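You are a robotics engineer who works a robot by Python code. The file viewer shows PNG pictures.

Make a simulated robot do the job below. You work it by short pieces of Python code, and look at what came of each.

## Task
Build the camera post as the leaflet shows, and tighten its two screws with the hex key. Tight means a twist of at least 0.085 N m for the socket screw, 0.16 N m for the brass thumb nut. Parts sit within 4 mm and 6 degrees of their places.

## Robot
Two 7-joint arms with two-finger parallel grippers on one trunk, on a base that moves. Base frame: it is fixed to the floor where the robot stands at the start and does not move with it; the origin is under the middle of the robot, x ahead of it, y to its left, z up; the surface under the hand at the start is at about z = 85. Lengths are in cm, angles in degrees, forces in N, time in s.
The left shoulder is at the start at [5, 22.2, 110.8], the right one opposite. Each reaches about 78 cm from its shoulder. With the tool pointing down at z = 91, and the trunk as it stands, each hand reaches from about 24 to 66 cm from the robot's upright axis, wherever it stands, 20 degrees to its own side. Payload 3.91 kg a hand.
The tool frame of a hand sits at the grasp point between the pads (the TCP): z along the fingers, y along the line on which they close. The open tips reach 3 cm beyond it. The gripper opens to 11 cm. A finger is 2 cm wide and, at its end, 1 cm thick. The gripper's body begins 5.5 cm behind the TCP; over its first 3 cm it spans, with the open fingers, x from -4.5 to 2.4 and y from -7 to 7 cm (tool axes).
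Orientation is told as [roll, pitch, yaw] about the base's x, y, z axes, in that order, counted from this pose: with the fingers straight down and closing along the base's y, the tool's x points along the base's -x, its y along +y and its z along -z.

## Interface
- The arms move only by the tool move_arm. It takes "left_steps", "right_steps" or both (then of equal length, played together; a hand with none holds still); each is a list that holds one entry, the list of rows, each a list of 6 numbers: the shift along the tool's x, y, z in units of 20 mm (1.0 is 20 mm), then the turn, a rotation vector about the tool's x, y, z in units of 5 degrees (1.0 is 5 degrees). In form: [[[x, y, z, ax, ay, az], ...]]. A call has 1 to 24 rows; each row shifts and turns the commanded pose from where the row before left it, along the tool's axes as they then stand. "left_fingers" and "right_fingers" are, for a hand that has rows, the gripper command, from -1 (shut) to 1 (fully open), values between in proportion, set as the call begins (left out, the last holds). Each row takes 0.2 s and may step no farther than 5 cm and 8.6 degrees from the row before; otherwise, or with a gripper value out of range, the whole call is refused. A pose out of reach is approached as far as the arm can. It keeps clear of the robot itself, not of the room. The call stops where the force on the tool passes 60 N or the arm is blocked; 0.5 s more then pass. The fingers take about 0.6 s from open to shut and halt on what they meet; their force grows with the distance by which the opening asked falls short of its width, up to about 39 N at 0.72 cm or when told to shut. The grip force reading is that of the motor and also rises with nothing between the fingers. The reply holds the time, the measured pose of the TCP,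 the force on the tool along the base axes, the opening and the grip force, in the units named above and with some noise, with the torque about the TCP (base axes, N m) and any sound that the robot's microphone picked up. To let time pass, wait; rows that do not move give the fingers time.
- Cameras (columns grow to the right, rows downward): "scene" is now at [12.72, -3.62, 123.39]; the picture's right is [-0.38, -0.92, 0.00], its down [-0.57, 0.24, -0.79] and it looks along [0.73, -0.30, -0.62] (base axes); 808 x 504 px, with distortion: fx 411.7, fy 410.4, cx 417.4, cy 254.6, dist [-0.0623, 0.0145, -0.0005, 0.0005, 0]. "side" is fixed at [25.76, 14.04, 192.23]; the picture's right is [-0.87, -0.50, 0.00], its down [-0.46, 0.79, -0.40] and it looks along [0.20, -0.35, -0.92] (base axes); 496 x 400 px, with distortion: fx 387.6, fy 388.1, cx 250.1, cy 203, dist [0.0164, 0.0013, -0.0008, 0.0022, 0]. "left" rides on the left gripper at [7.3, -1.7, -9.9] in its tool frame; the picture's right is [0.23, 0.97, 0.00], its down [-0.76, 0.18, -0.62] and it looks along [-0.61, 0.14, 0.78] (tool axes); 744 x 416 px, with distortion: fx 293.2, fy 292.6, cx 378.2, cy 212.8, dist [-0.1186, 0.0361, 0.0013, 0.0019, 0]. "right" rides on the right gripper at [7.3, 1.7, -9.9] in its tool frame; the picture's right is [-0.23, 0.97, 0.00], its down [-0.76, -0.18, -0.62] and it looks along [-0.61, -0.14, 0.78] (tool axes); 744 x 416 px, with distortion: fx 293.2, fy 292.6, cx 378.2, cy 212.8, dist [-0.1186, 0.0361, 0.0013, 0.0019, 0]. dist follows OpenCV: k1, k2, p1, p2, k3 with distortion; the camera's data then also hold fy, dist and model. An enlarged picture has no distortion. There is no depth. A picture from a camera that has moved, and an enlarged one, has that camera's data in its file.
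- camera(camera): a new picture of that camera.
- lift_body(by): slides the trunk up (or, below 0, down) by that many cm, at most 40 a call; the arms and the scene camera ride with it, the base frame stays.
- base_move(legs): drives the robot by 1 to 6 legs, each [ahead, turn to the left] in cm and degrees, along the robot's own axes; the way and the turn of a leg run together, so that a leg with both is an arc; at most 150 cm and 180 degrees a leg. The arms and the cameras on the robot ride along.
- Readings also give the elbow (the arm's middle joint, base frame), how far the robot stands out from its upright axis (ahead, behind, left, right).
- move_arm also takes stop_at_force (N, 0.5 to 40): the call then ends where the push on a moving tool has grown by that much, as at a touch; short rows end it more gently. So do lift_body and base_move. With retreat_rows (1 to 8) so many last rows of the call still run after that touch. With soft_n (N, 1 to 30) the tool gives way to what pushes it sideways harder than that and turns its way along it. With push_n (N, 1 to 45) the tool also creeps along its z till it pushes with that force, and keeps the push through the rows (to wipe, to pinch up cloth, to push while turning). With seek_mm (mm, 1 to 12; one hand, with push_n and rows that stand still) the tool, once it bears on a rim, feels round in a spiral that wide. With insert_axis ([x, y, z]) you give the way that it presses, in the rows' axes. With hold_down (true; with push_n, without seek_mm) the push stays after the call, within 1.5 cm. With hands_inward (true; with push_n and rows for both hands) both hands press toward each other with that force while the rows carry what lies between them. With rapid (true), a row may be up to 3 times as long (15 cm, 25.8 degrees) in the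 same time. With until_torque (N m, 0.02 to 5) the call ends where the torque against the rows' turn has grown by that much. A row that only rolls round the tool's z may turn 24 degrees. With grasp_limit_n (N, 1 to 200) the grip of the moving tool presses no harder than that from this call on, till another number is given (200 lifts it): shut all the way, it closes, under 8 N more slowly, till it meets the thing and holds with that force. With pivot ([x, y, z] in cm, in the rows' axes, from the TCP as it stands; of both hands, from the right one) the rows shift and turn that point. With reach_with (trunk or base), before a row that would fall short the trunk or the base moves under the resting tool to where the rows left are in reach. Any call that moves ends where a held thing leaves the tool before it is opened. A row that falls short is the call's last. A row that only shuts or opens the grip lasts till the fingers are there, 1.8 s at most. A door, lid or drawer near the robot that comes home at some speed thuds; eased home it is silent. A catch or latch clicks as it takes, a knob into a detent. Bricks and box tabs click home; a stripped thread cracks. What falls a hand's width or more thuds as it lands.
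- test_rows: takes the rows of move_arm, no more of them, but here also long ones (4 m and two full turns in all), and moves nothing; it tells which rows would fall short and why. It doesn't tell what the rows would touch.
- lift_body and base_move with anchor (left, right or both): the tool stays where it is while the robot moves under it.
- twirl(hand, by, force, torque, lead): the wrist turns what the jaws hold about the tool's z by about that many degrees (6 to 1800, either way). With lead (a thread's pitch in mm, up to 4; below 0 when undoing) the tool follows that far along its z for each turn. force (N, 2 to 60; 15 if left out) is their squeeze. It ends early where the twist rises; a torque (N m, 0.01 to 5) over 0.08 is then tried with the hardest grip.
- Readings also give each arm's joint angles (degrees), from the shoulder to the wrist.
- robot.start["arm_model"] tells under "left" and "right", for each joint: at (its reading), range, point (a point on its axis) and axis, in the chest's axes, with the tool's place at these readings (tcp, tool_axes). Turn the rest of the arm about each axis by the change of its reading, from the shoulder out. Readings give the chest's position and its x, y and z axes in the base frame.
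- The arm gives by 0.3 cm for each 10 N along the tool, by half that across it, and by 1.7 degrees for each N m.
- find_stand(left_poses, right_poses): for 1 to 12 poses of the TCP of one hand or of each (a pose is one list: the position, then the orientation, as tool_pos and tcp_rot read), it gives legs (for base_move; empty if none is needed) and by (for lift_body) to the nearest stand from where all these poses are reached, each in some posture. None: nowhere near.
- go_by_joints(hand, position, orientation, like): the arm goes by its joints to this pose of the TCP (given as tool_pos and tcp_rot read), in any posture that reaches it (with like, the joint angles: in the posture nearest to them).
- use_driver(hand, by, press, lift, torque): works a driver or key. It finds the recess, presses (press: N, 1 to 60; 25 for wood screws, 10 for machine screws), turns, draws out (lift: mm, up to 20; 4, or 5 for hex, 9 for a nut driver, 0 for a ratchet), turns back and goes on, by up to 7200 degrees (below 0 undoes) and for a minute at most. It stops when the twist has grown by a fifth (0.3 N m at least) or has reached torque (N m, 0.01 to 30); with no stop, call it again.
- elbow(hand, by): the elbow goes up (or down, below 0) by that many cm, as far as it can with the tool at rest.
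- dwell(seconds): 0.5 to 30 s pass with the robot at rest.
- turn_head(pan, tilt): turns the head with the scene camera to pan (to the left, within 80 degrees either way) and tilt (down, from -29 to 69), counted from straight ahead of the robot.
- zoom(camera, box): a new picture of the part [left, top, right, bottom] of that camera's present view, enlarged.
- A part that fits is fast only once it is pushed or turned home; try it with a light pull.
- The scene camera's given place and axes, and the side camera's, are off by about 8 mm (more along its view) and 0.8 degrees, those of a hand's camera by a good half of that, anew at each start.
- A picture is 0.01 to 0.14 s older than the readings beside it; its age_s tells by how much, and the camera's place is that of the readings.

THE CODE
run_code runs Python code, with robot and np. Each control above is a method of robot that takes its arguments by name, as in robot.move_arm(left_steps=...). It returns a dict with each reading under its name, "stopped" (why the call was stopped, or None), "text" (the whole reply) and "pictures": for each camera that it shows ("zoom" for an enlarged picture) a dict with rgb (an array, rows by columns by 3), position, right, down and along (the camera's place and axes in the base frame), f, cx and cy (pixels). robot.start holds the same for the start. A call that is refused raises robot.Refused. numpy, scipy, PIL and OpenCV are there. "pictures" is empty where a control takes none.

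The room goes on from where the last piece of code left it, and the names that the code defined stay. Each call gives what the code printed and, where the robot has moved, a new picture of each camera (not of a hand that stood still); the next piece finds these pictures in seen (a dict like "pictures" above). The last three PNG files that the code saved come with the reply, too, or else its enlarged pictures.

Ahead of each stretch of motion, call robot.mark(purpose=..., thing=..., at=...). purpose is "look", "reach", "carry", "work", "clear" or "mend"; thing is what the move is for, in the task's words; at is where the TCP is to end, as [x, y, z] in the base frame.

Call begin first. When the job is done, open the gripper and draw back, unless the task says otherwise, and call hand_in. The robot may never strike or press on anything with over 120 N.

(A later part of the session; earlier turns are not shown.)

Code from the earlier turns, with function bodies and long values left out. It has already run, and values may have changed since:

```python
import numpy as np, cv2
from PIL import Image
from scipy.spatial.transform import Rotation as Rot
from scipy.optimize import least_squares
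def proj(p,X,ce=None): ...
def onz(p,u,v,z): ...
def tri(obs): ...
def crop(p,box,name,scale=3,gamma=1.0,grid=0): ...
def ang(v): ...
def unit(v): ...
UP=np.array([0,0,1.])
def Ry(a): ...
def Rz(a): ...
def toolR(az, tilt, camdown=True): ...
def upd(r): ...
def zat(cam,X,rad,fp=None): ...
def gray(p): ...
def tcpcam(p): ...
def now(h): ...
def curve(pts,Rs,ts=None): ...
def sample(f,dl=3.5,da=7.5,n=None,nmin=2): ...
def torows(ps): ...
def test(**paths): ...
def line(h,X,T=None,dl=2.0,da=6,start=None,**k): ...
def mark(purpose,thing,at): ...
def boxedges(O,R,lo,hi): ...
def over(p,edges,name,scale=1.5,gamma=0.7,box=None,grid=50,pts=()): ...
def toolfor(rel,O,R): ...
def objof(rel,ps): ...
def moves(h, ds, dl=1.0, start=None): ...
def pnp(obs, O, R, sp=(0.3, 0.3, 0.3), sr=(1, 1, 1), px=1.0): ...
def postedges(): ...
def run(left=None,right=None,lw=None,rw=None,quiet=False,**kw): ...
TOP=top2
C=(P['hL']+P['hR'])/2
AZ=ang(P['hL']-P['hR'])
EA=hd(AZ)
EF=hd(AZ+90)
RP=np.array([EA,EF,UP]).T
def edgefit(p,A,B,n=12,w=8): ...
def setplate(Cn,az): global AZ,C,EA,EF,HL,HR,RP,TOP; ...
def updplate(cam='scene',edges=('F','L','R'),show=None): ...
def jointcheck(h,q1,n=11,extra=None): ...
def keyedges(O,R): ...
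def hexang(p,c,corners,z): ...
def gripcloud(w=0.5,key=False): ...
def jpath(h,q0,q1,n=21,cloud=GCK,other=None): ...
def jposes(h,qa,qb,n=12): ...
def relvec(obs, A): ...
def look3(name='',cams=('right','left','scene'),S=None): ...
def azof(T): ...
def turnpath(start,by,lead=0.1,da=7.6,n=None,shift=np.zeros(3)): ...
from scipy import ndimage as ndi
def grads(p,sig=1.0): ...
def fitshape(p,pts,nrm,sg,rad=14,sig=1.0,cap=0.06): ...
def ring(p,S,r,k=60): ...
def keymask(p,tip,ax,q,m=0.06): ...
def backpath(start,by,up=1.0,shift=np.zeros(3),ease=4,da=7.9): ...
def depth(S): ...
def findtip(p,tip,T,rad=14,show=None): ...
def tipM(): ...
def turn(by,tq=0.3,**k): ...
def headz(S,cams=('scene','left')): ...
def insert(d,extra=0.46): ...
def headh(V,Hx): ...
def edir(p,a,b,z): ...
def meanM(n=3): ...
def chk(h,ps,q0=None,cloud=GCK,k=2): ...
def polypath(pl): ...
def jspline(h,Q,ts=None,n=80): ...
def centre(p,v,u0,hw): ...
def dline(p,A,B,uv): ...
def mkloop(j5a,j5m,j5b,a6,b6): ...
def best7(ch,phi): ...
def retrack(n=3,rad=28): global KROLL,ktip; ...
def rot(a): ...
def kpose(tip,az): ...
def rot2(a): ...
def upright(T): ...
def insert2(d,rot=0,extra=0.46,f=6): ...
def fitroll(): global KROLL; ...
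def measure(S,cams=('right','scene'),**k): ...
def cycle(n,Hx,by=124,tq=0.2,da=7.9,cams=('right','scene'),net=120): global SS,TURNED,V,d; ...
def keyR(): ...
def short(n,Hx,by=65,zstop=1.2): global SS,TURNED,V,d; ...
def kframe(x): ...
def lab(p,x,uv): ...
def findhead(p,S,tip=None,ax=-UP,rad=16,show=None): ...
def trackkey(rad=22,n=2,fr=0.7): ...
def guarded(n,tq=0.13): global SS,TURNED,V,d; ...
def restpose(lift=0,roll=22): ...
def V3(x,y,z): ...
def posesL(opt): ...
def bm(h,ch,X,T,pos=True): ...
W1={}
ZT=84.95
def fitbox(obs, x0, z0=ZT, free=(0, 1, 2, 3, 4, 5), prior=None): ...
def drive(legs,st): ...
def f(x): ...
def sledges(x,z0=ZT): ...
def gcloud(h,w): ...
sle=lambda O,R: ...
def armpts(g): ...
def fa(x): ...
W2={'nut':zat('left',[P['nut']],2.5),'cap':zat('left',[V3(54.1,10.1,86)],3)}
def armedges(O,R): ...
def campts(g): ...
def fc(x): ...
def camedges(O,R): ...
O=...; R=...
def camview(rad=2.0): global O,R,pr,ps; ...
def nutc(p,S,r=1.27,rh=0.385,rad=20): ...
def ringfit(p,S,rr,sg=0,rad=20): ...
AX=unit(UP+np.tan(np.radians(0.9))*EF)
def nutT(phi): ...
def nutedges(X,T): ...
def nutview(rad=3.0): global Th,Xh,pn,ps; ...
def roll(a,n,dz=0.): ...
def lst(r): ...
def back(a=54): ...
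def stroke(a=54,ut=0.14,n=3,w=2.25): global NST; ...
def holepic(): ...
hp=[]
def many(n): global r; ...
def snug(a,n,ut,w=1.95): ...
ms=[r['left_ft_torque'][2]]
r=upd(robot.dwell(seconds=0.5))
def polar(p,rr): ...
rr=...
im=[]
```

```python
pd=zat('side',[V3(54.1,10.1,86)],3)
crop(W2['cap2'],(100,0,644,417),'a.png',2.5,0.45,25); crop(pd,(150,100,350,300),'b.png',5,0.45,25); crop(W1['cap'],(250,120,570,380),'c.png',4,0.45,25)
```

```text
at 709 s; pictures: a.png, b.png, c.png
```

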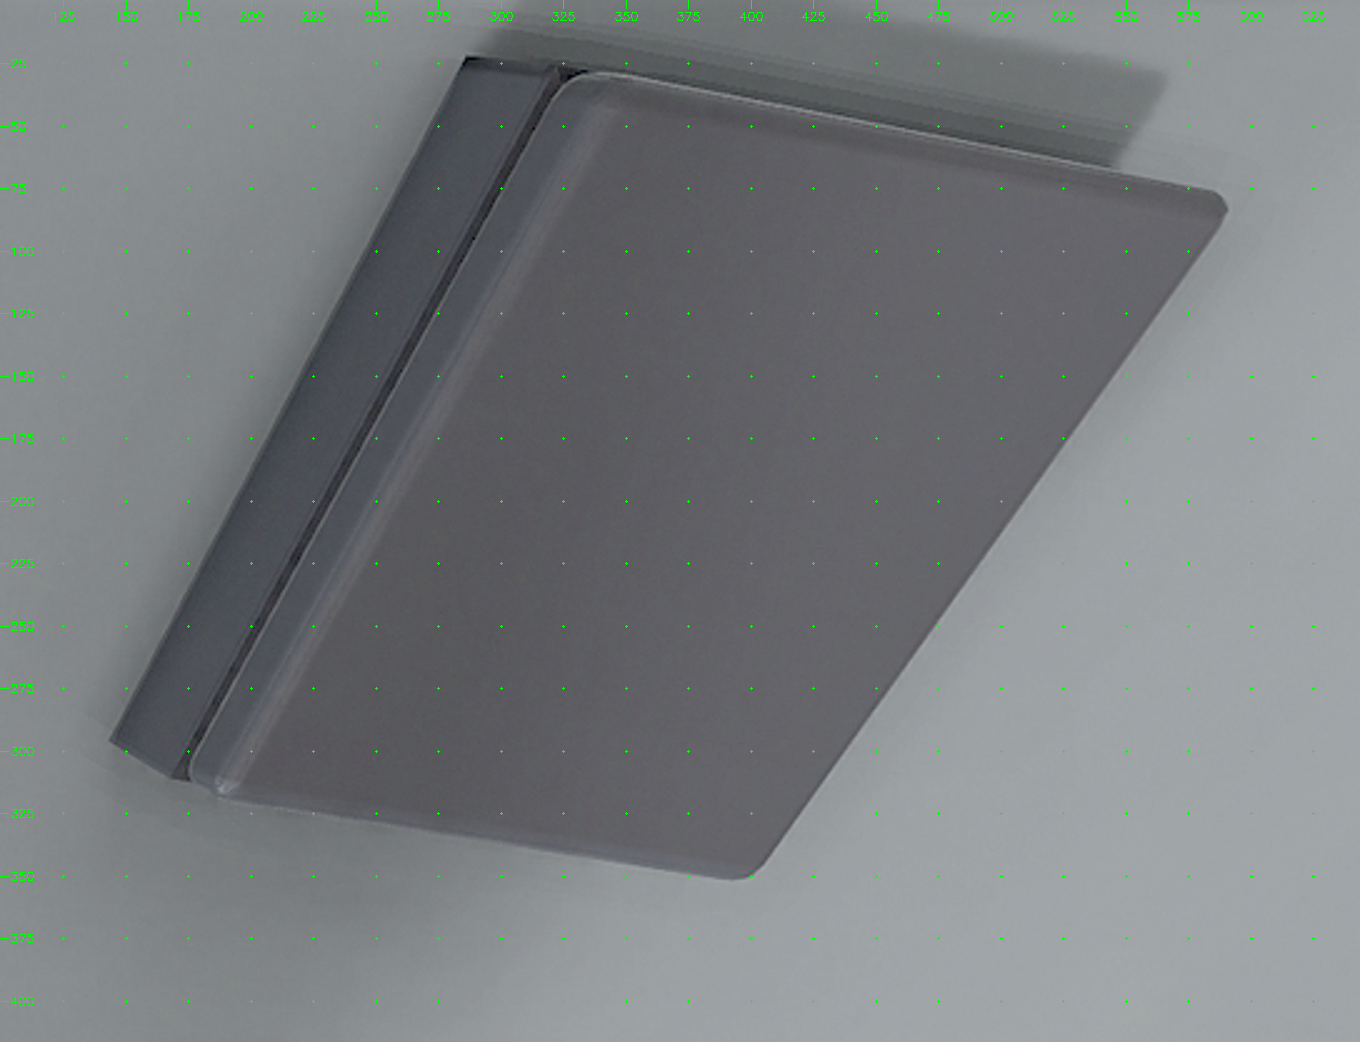

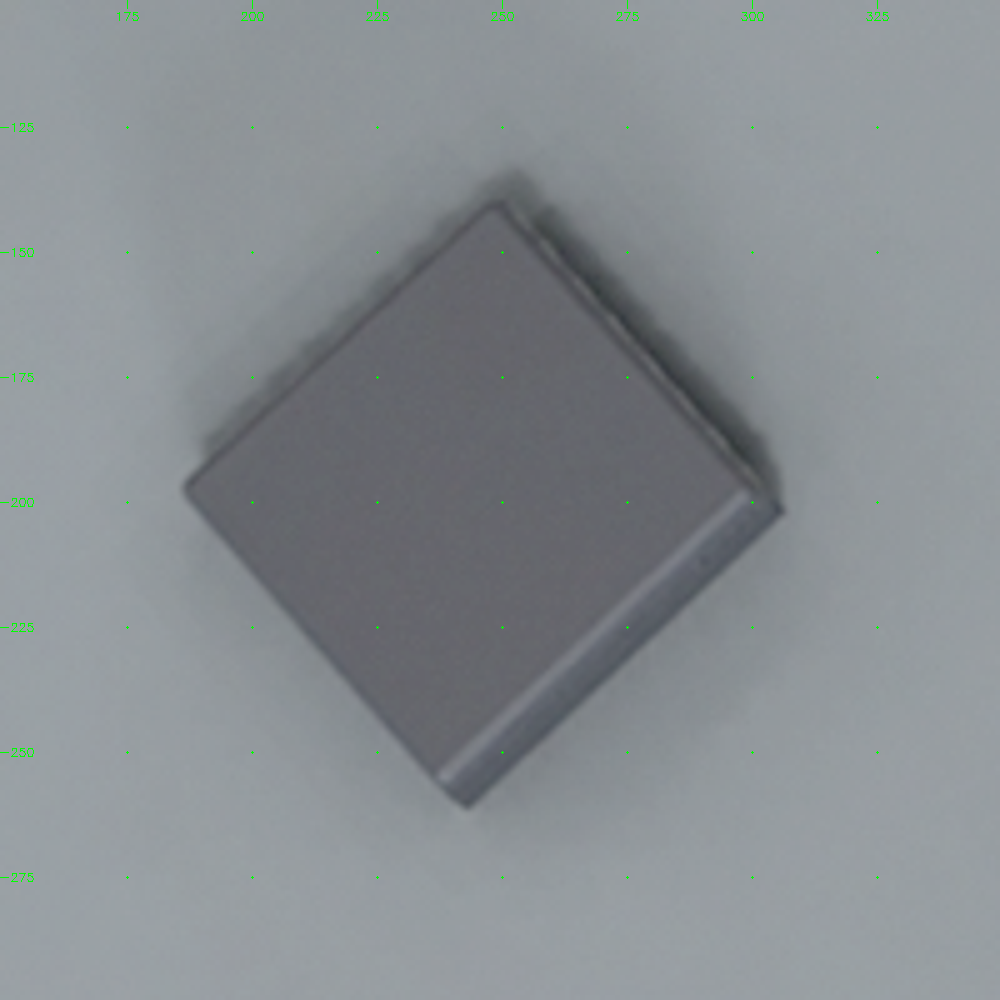

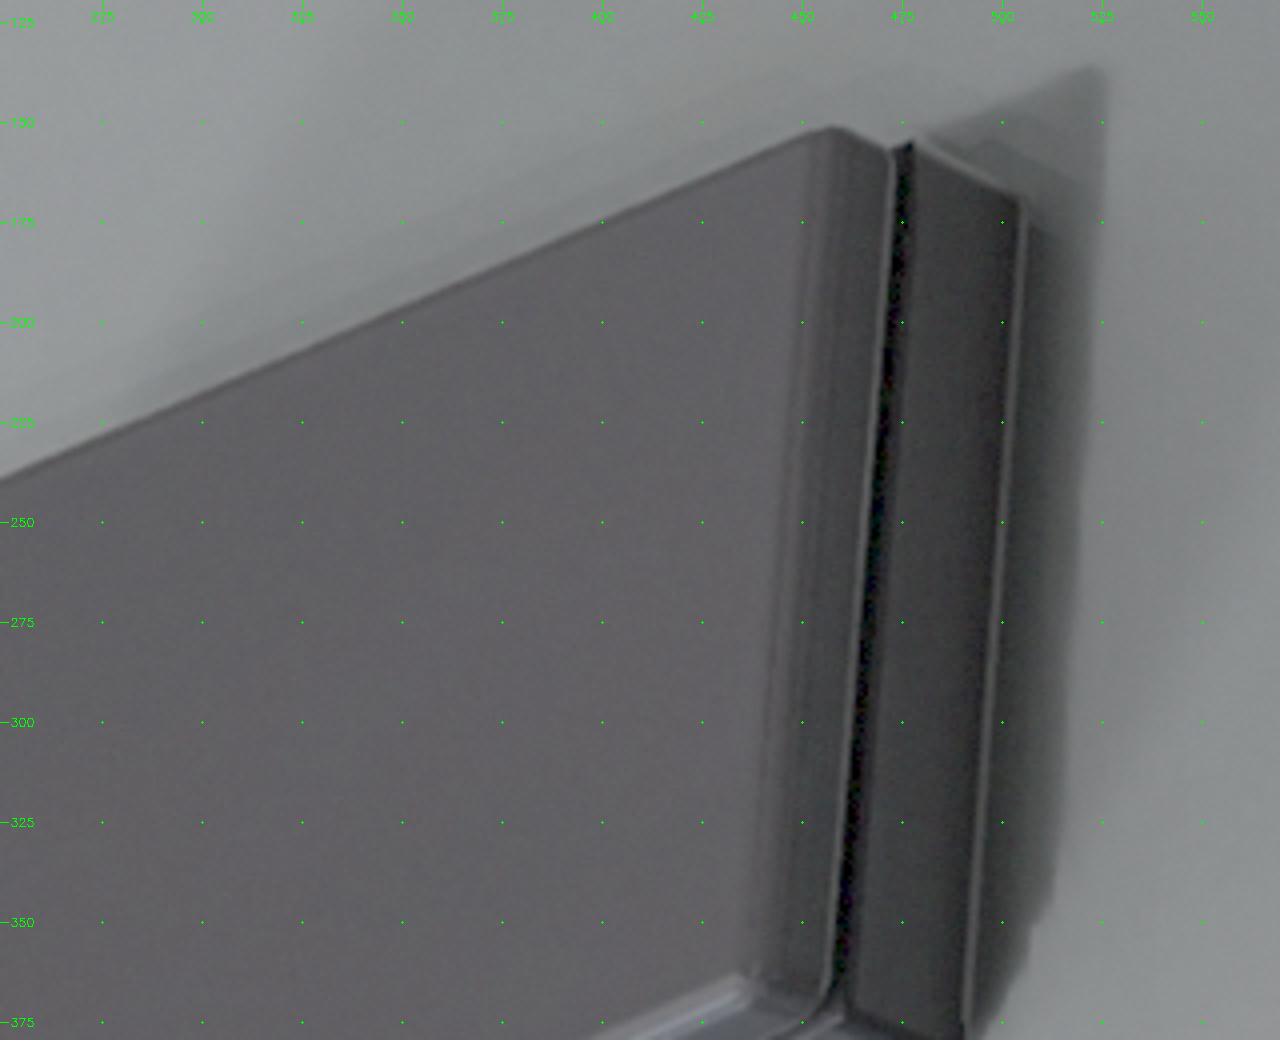

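```python
def cappts(w,hh,h1): return dict(FL=[w,w,hh],FR=[w,-w,hh],NR=[-w,-w,hh],NL=[-w,w,hh],bFL=[w,w,0],bNL=[-w,w,0],mFL=[w,w,h1],mNL=[-w,w,h1],bNR=[-w,-w,0])
oa=dict(bFL=(285,23),bNL=(143,296),mFL=(323,26),mNL=(169,311),FR=(594,85),NR=(399,355),NL=(188,320),FL=(338,39))
ob=dict(FL=(186,197),FR=(249,139.5),NR=(299,197),NL=(237,255),bNR=(306,202),bNL=(243,261.5))
def fk_(x):
    M=cappts(*x[3:6]); R=Rz(np.radians(x[2])); O=V3(x[0],x[1],ZT)
    return np.r_[np.concatenate([(proj(W2['cap2'],O+x[6:9]+R@M[k])-np.array(u))*.4 for k,u in oa.items()]),np.concatenate([(proj(pd,O+R@M[k])-np.array(u)) for k,u in ob.items()]),x[6:9]/0.15]
s=least_squares(fk_,[54.1,10.1,-14,1.85,1.2,.8,0,0,0]); print(s.x,np.round(s.fun,1)); xk=s.x
OK_=V3(xk[0],xk[1],ZT); RK=Rz(np.radians(xk[2]))
X0,T0=now('left')
for azp,azq in [(xk[2],AZ-90),(xk[2]-90,AZ-90),(xk[2]-90,AZ-180),(xk[2],AZ)]:
    TK=toolR(azp,0); XK=OK_+3.3*UP; preK=XK+4*UP
    pthK=sample(curve([X0,X0+9*UP,X0+11*UP+5*EA+3*EF,V3(48,-2,110),preK+9*UP,preK],[T0,T0,TK,TK],[0,0.15,0.9,1]),3.2,7.0)
    print('pick',azp,len(pthK)); o,q=chk('left',pthK,cloud=gcloud('left',4),k=0); print(np.round(q),o[:,0].min(),o[:,3].max())
    TKp=toolR(azq,0); XKp=TOP+(1.2+3.3)*UP
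    p2=sample(curve([XK,XK+16*UP,V3(50,-8,117),XKp+4*UP+V3(5,8,0),XKp+2.5*UP,XKp],[TK,TK,TKp,TKp],[0,0.1,0.85,1]),3.2,7.0)
    o,q=chk('left',p2,q0=q,cloud=gcloud('left',3.7),k=0); print(' place',azq,len(p2),np.round(q),o[:,0].min(),o[:,3].max())
```

```text
[ 54.17  10.26 -15.74   1.85   1.27   0.84  -0.05   0.06   0.04] [-0.5  1.5  0.2 -0.5 -0.4  2.2  0.2 -0.1 -0.1 -0.8 -0.1 -0.3 -1.6 -0.1  2.2 -2.  -0.4 -0.3 -0.8 -0.3  1.2  0.5  0.5  1.2 -0.8  0.2  0.2 -1.2 -0.4  0.4  0.3]
pick -15.739203382953125 22
[  94.   83. -113.   90.  -89.   71.   13.] 1.5184251951892112 1.5790658261333025e-05
 place -48.14307604377881 23 [115.  12. -99.  98. -66.  84.  55.] 2.139150270588468 7.179708754279084e-06
pick -105.73920338295312 22
[  92.   83. -111.   90.  -90.   71.  -77.] 1.5184251951892112 1.7053238783216508e-05
 place -48.14307604377881 23 [ 119.   12. -103.   98.  -63.   81.   54.] 2.139150270588468 8.43501454019097e-06
pick -105.73920338295312 22
[  92.   83. -111.   90.  -90.   71.  -77.] 1.5184251951892112 1.7053238783216508e-05
 place -138.14307604377882 23 [115.  13. -99.  98. -66.  84. -35.] 2.137563237112937 8.836078577176676e-06
pick -15.739203382953125 22
[  94.   83. -113.   90.  -89.   71.   13.] 1.5184251951892112 1.5790658261333025e-05
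 place 41.85692395622119 23 [ 119.   12. -103.   98.  -62.   80.  143.] 2.137563237112937 6.78245531056303e-06
at 709 s; pictures: none, as the robot has not moved
```

```python
X0,T0=now('left'); X1=X0+3.2*AX
TK=toolR(xk[2],0); XK=OK_+3.3*UP; preK=XK+3.5*UP
p0=moves('left',[0.7*AX,2.5*AX],1.25,start=(X0,T0))
pthK=sample(curve([X1,X1+6*UP,X1+8*UP+5*EA+4*EF,V3(48,-2,108),preK+9*UP,preK],[T0,T0,TK,TK],[0,0.1,0.9,1]),3.2,7.0)
o,q=chk('left',p0+pthK[1:],cloud=gcloud('left',5.2),k=0); print(np.round(o[:10,0],1)); tt=test(left=p0+pthK[1:]); print(tt); assert 'every row' in tt
mark('clear','brass thumb nut',X1)
r=run(left=[[0.]*6]+torows(p0),lw=3.15,stop_at_force=6); assert not r['stopped']
mark('reach','black cap',XK)
r=run(left=pthK,lw=5.4)
def capedges(O,R): return boxedges(O,R,[-1.85,-1.85,0],[1.85,1.85,1.27])
pk=zat('left',[OK_+0.6*UP],3.0); over(pk,capedges(OK_,RK),'a.png',2,0.5)
ps=zat('scene',[C+14*UP+6*EF],5); Image.fromarray(np.asarray(ps['rgb'])).resize((1616,1014),Image.BICUBIC).save('b.png')
```

```text
[ 1.5  2.   2.4  2.4  2.6  4.5  6.8  7.9  9.7 12.1]
every row is in reach
t 711.0 stopped None
  left [31.02, -33.07, 106.3] [-0.2, 0.7, 105.3] F [0.0, -0.3, 0.2] M [0.02, -0.02, 0.02] open 3.09 0.1 q [92.6, 19.5, -84.0, 116.5, -85.4, 94.6, 44.1]
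   ["left joints allow a turn about the tool's z of: [210.0, -130.0]"]
   actual-cmd [0.14 0.04 0.29] [-0.06  0.25  0.12]
t 715.5 stopped None
  left [54.32, 10.17, 91.69] [0.2, 0.0, 164.0] F [0.0, -0.7, 0.3] M [0.01, 0.03, 0.03] open 5.41 0.0 q [68.6, 82.6, -86.3, 88.7, -92.2, 72.5, 11.8]
   ["left joints allow a turn about the tool's z of: [180.0, -160.0]"]
   actual-cmd [-0.08  0.31  0.03] [-0.18  0.03  0.39]
at 715 s; pictures: scene, left, side, a.png, b.png
```

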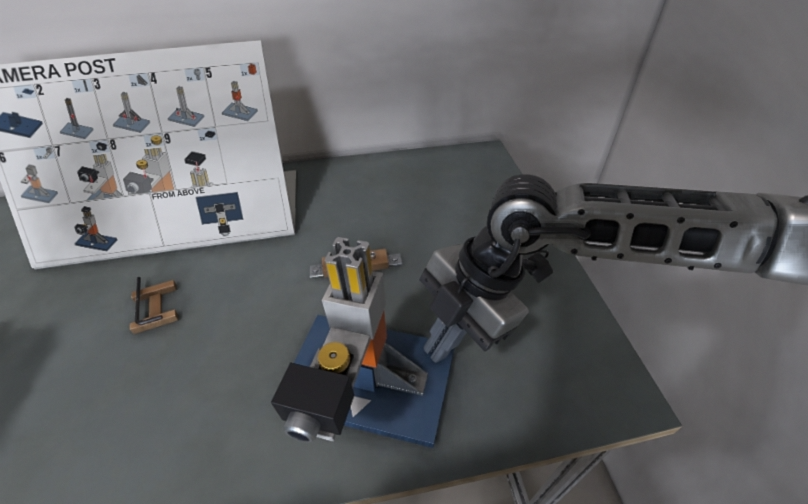

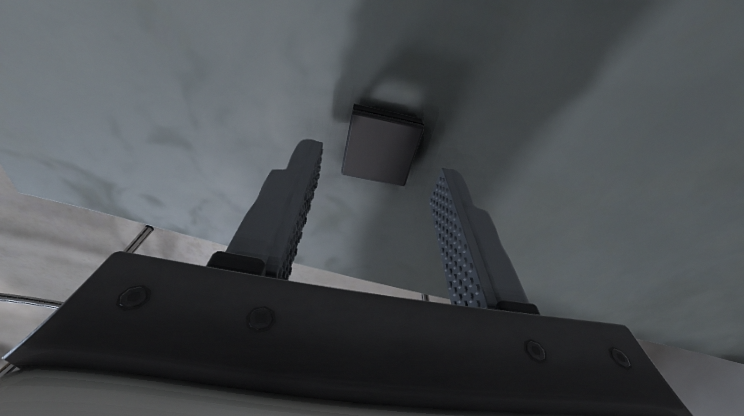

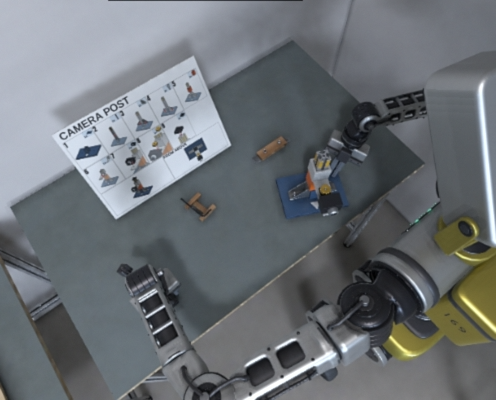

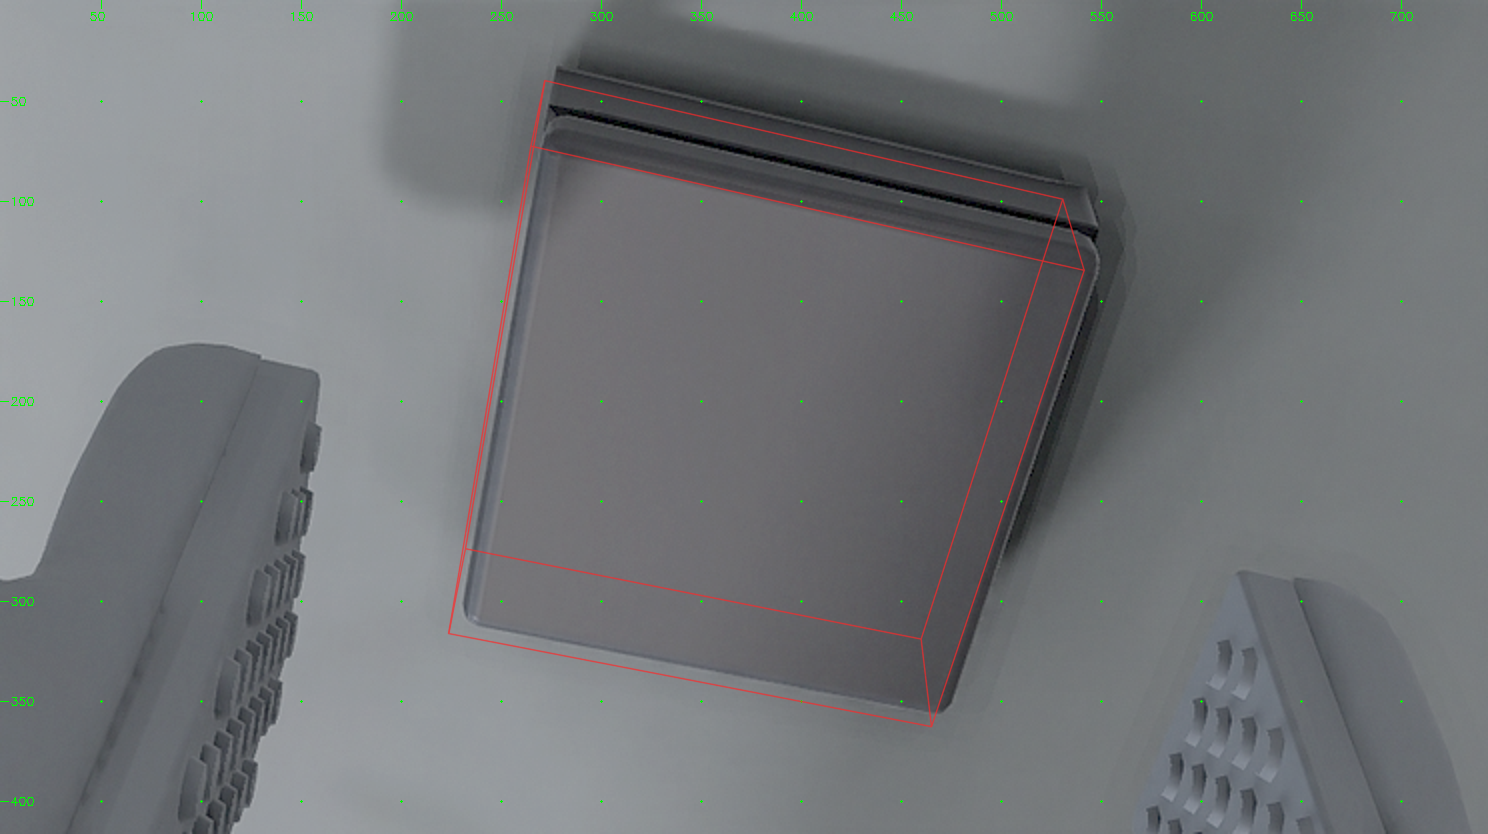

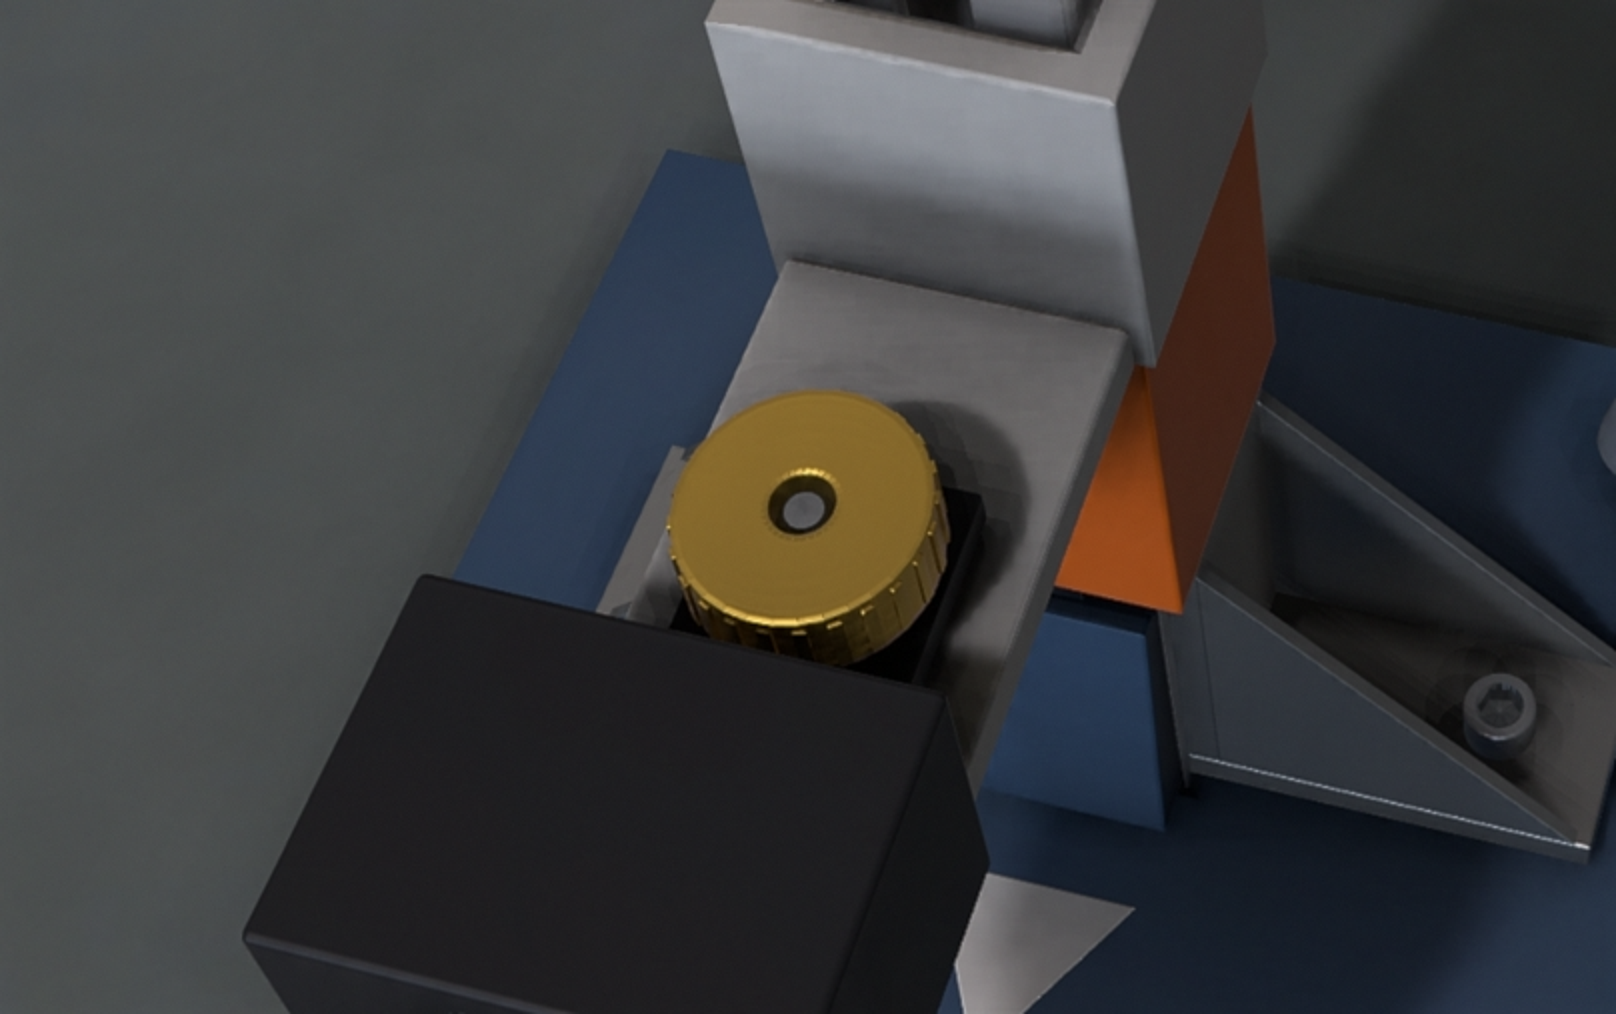

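```python
OK2,RK2=pnp([(pk,[1.86,1.86,0],(278,33)),(pk,[1.86,-1.86,0],(542,94)),(pk,[1.86,1.86,.8],(274,52)),(pk,[1.86,-1.86,.8],(548,112)),(pk,[-1.85,1.85,1.15],(230,309)),(pk,[-1.85,-1.85,1.15],(472,358))],OK_,RK,(0.3,0.3,0.05),(0.1,0.1,2))
TK=toolR(ang(RK2[:,0]),0); XK=V3(OK2[0],OK2[1],ZT+3.33)
r=run(left=line('left',XK,TK,0.9),lw=4.8,stop_at_force=5); assert not r['stopped']
r=run(left=[[0.]*6]*2,lw=0,grasp_limit_n=15)
pk=zat('left',[OK2+0.6*UP],2.6); over(pk,capedges(OK2,RK2),'a.png',2,0.45)
ps=zat('scene',[TOP],2.5); over(ps,postedges(),'b.png',2,0.8); pd=zat('side',[TOP],2.5); over(pd,postedges(),'c.png',2.5,0.8)
```

```text
pnp [ 0.14 -0.08  0.11 -0.02  0.03 -0.07] res [ 0.2 -0.5 -1.  -0.7  0.1  0.5  0.1  3.2  0.2 -0.1  0.3 -1.9]
t 717.2 stopped None
  left [54.34, 10.05, 88.38] [0.2, 0.1, 164.0] F [-0.6, 0.2, -0.2] M [0.01, 0.03, 0.0] open 4.78 0.1 q [65.0, 80.3, -87.8, 86.1, -92.5, 67.4, 11.7]
   ["left joints allow a turn about the tool's z of: [180.0, -160.0]"]
   actual-cmd [-0.07  0.21  0.06] [-0.24  0.33  0.27]
t 718.4 stopped None
  left [54.34, 10.01, 88.37] [0.1, -0.3, 164.0] F [-0.1, 0.3, 1.0] M [0.02, 0.04, 0.01] open 3.76 15.4 q [65.1, 80.1, -87.8, 86.0, -92.7, 67.8, 11.8]
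   ["left joints allow a turn about the tool's z of: [180.0, -160.0]"]
   actual-cmd [-0.03  0.22 -0.  ] [0.1  0.18 0.16]
at 718 s; pictures: scene, left, side, a.png, b.png, c.png
```

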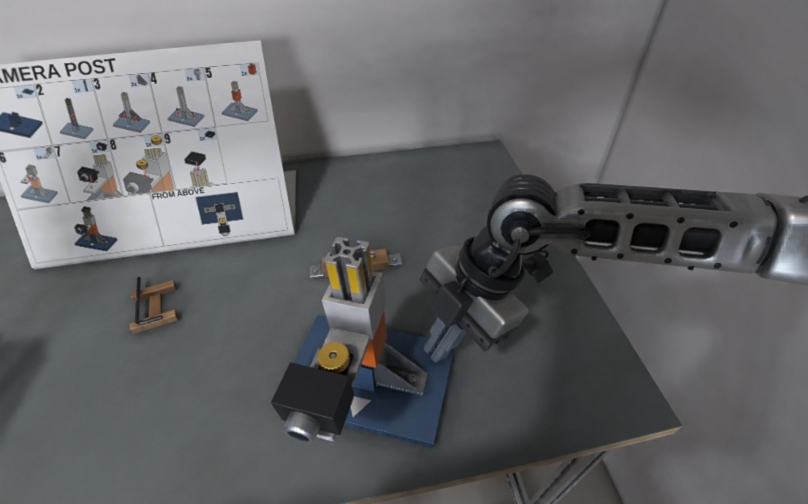

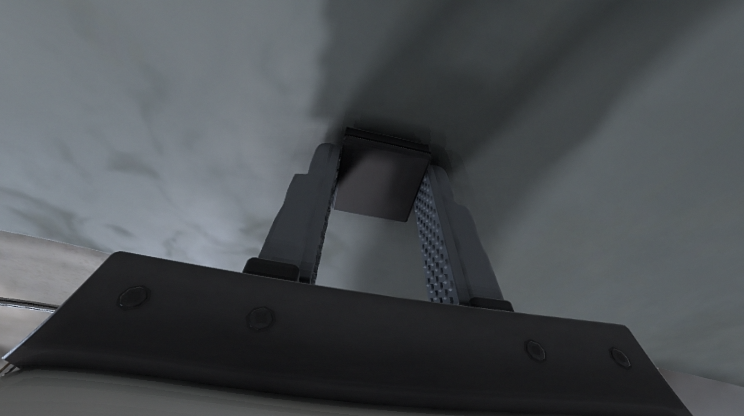

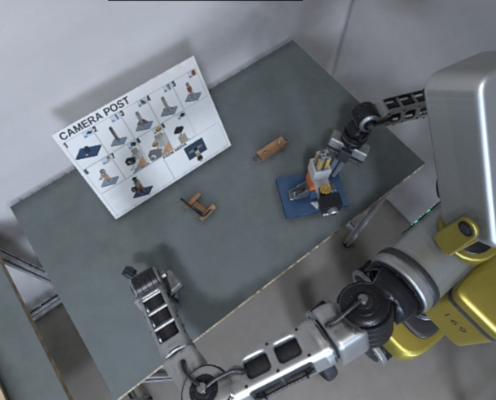

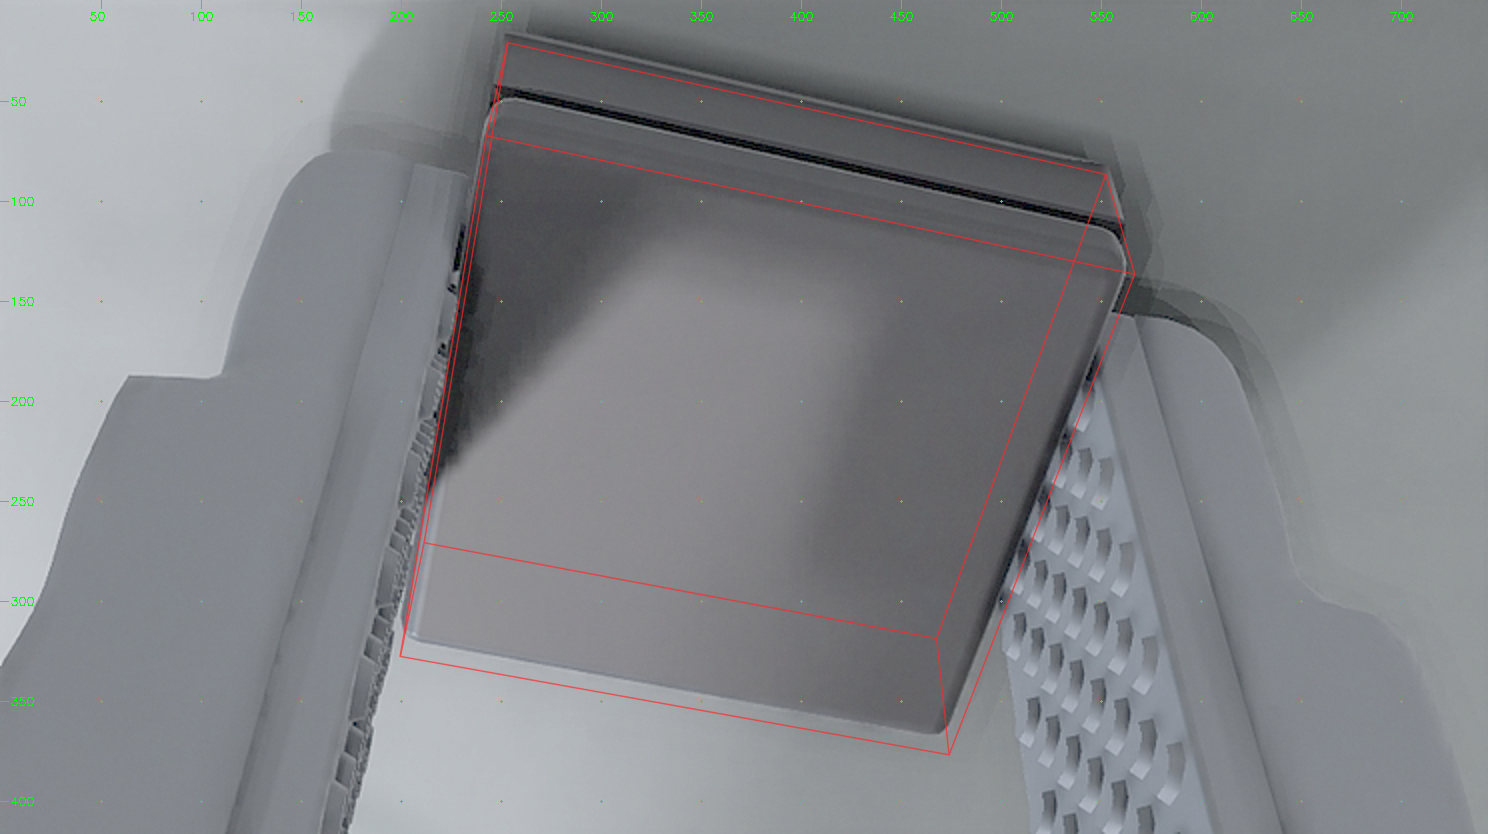

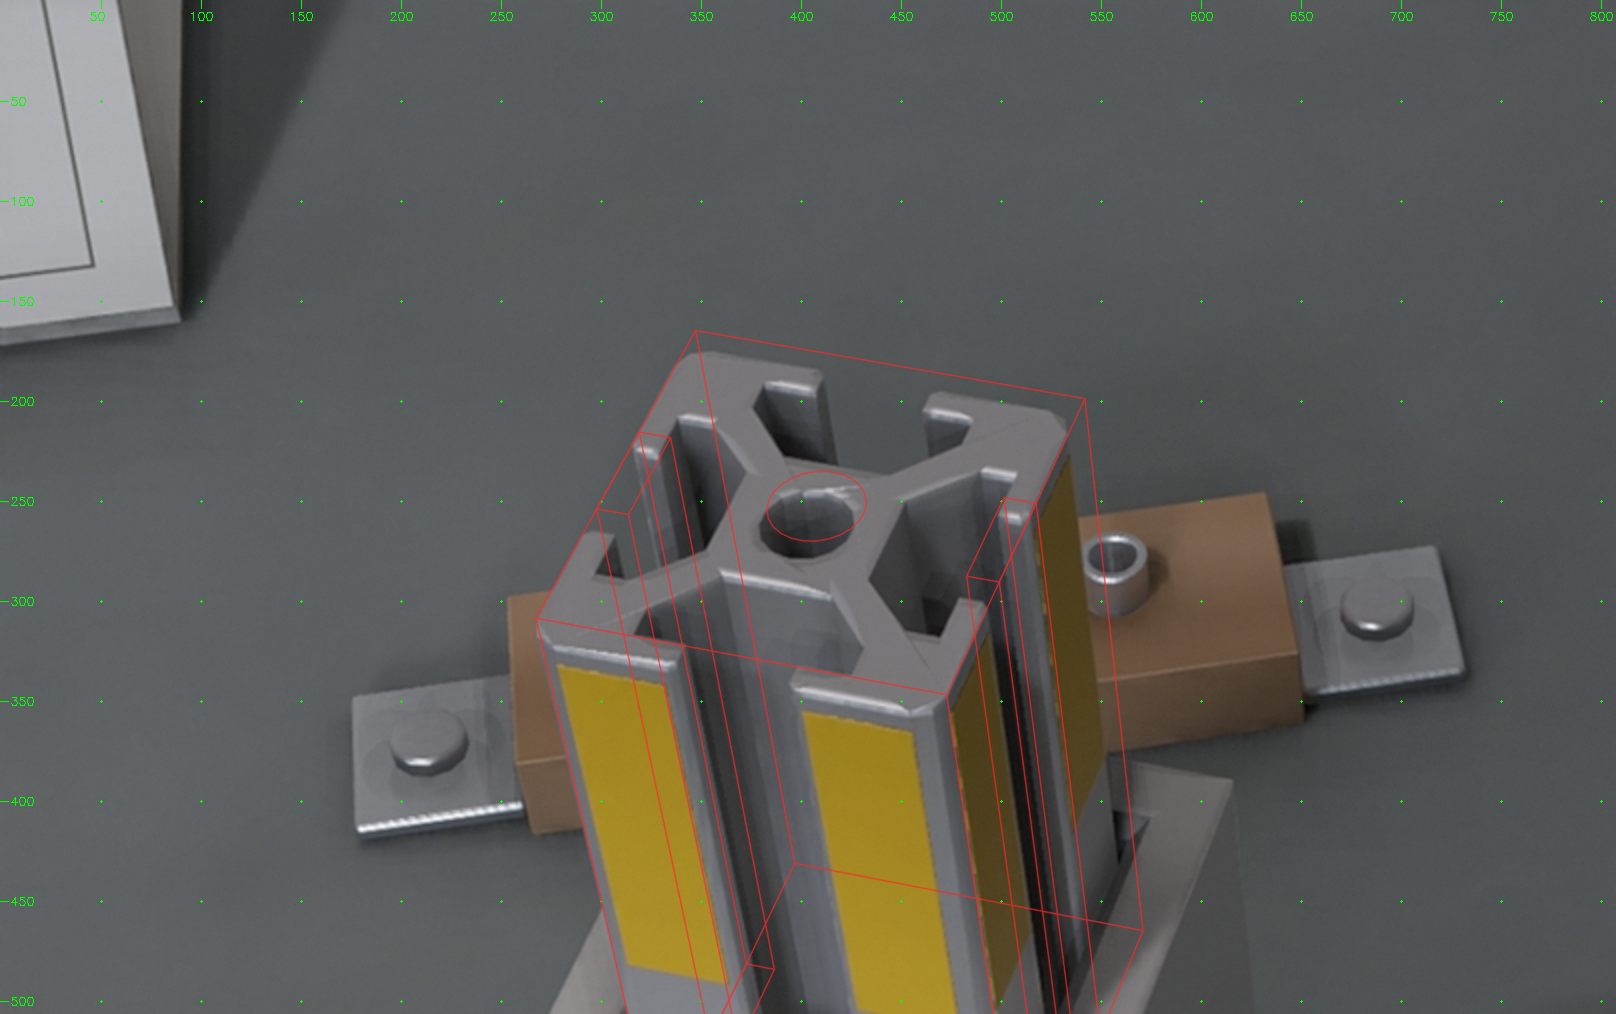

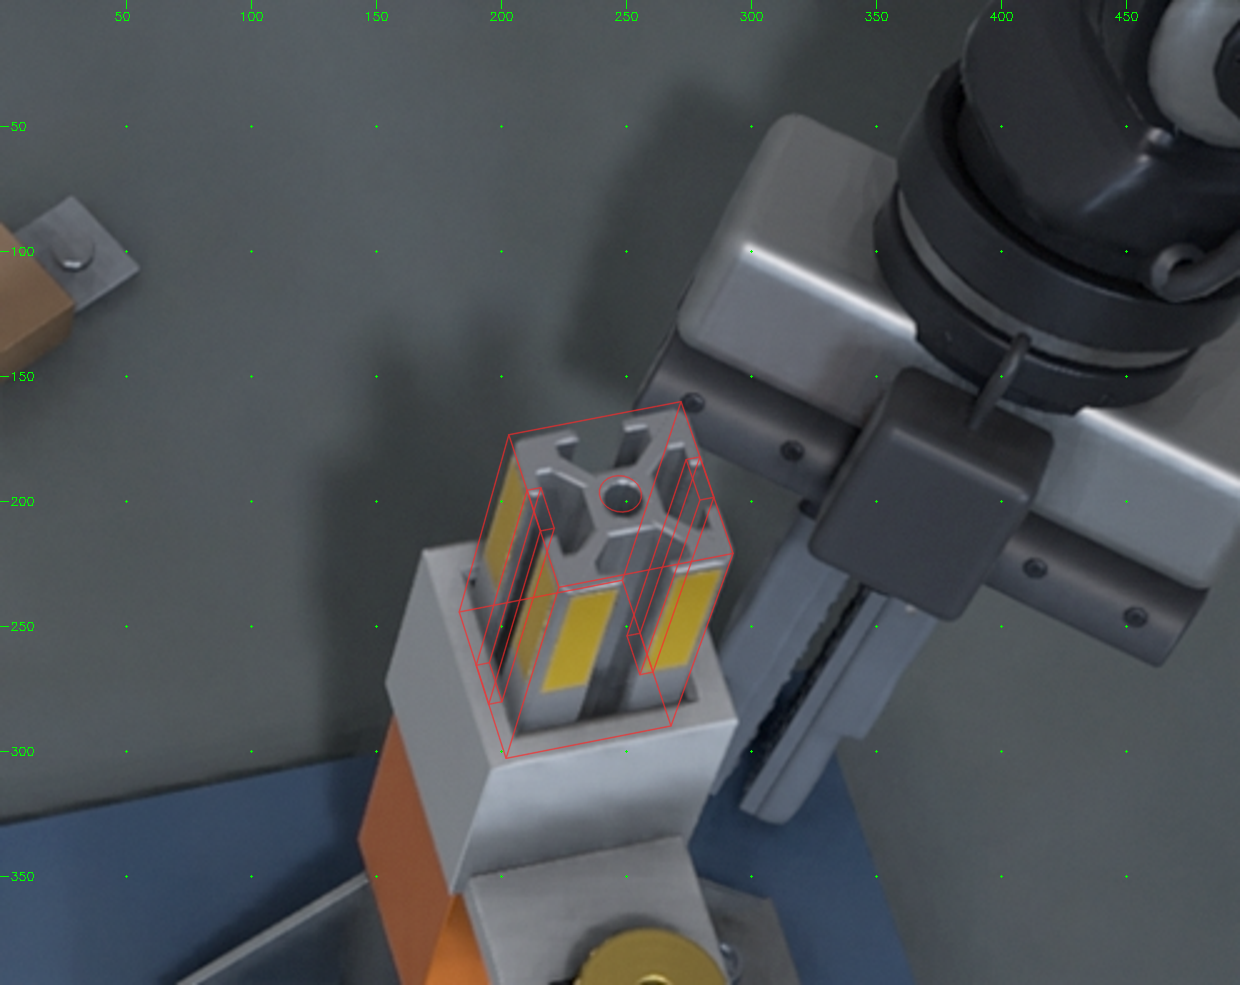

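```python
TOP2=onz(ps,402.5,261,TOP[2]); print((TOP2-TOP)@RP,(tri([(ps,402.5,261),(pd,248,198.5)])-TOP)@RP); TOP=TOP2
W2['top_s']=ps
Xh,Th=tcpcam(pk)
OK3,RK3=pnp([(pk,[1.87,1.87,0],(252,15)),(pk,[1.87,-1.87,0],(551,82)),(pk,[1.87,1.87,.78],(246.5,42)),(pk,[1.87,-1.87,.78],(561,110)),(pk,[-1.82,1.85,1.15],(199,316)),(pk,[-1.82,-1.85,1.15],(469,368))],V3(OK2[0],OK2[1],ZT),RK2,(0.3,0.3,0.08),(0.2,0.2,2))
relK=(Th.T@(OK3-Xh),Th.T@RK3); print(relK)
AP=unit(TOP-(C-1*UP)); RKp=Rot.from_rotvec(np.cross(UP,AP)).as_matrix()@Rz(np.radians(AZ-90))
XKp,TKp=toolfor(relK,TOP+1.6*AP,RKp)
X0,T0=now('left')
p2=sample(curve([X0,X0+16*UP,V3(50,-8,117),XKp+4*UP+V3(5,8,0),XKp+2.5*UP,XKp],[T0,T0,TKp,TKp],[0,0.1,0.85,1]),3.2,7.0)
kcl=np.array([[x,y,3.4] for x in(-1.9,0,1.9) for y in(-1.9,0,1.9)])
o,q=chk('left',p2,cloud=np.r_[gcloud('left',3.7),kcl],k=0); print(np.round(o[-8:,0],1)); tt=test(left=p2); print(tt); assert 'every row' in tt
mark('carry','black cap',XKp-2.4*AP)
r=run(left=p2)
def capview(rad=2.6):
    global pk,ps,Xh,Th,O,R
    pk=zat('left',[TOP-1.5*UP,TOP+1.5*UP],rad); Xh,Th=tcpcam(pk); ps=zat('scene',[TOP+0.5*UP],rad)
    O,R=objof(relK,(Xh,Th)); print('cap-top',(O-TOP)@RP,np.degrees(Rot.from_matrix(R@RKp.T).as_rotvec())@RP)
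    e=capedges(O,R)+postedges(); over(pk,e,'a.png',2,0.55); over(ps,e,'b.png',2,0.55)
capview()
```

```text
[0.01 0.18 0.  ] [ 0.02  0.1  -0.03]
pnp [-0.    0.03  0.03  0.09  0.21 -0.41] res [-0.5 -0.2  1.   1.  -1.2 -0.2 -0.3  2.2 -0.  -0.7  1.6 -2.3]
(array([-0.07, -0.03,  3.27]), array([[ 1.,  0., -0.],
       [ 0., -1.,  0.],
       [-0., -0., -1.]]))
[14.7 11.9  9.1  6.6  4.7  3.4  2.5  1.5]
every row is in reach
t 723.3 stopped None
  left [34.83, -37.81, 112.57] [0.2, 0.5, 132.2] F [0.5, -0.5, 0.6] M [-0.01, 0.01, -0.01] open 3.76 15.0 q [102.1, 13.1, -84.6, 98.4, -77.3, 95.8, 60.2]
   ["left joints allow a turn about the tool's z of: [230.0, -160.0]"]
   actual-cmd [-0.04  0.14 -0.  ] [0.01 0.4  0.3 ]
cap-top [-0.16  0.11  1.49] [-0.09  0.21  0.14]
at 723 s; pictures: scene, left, side, a.png, b.png
```

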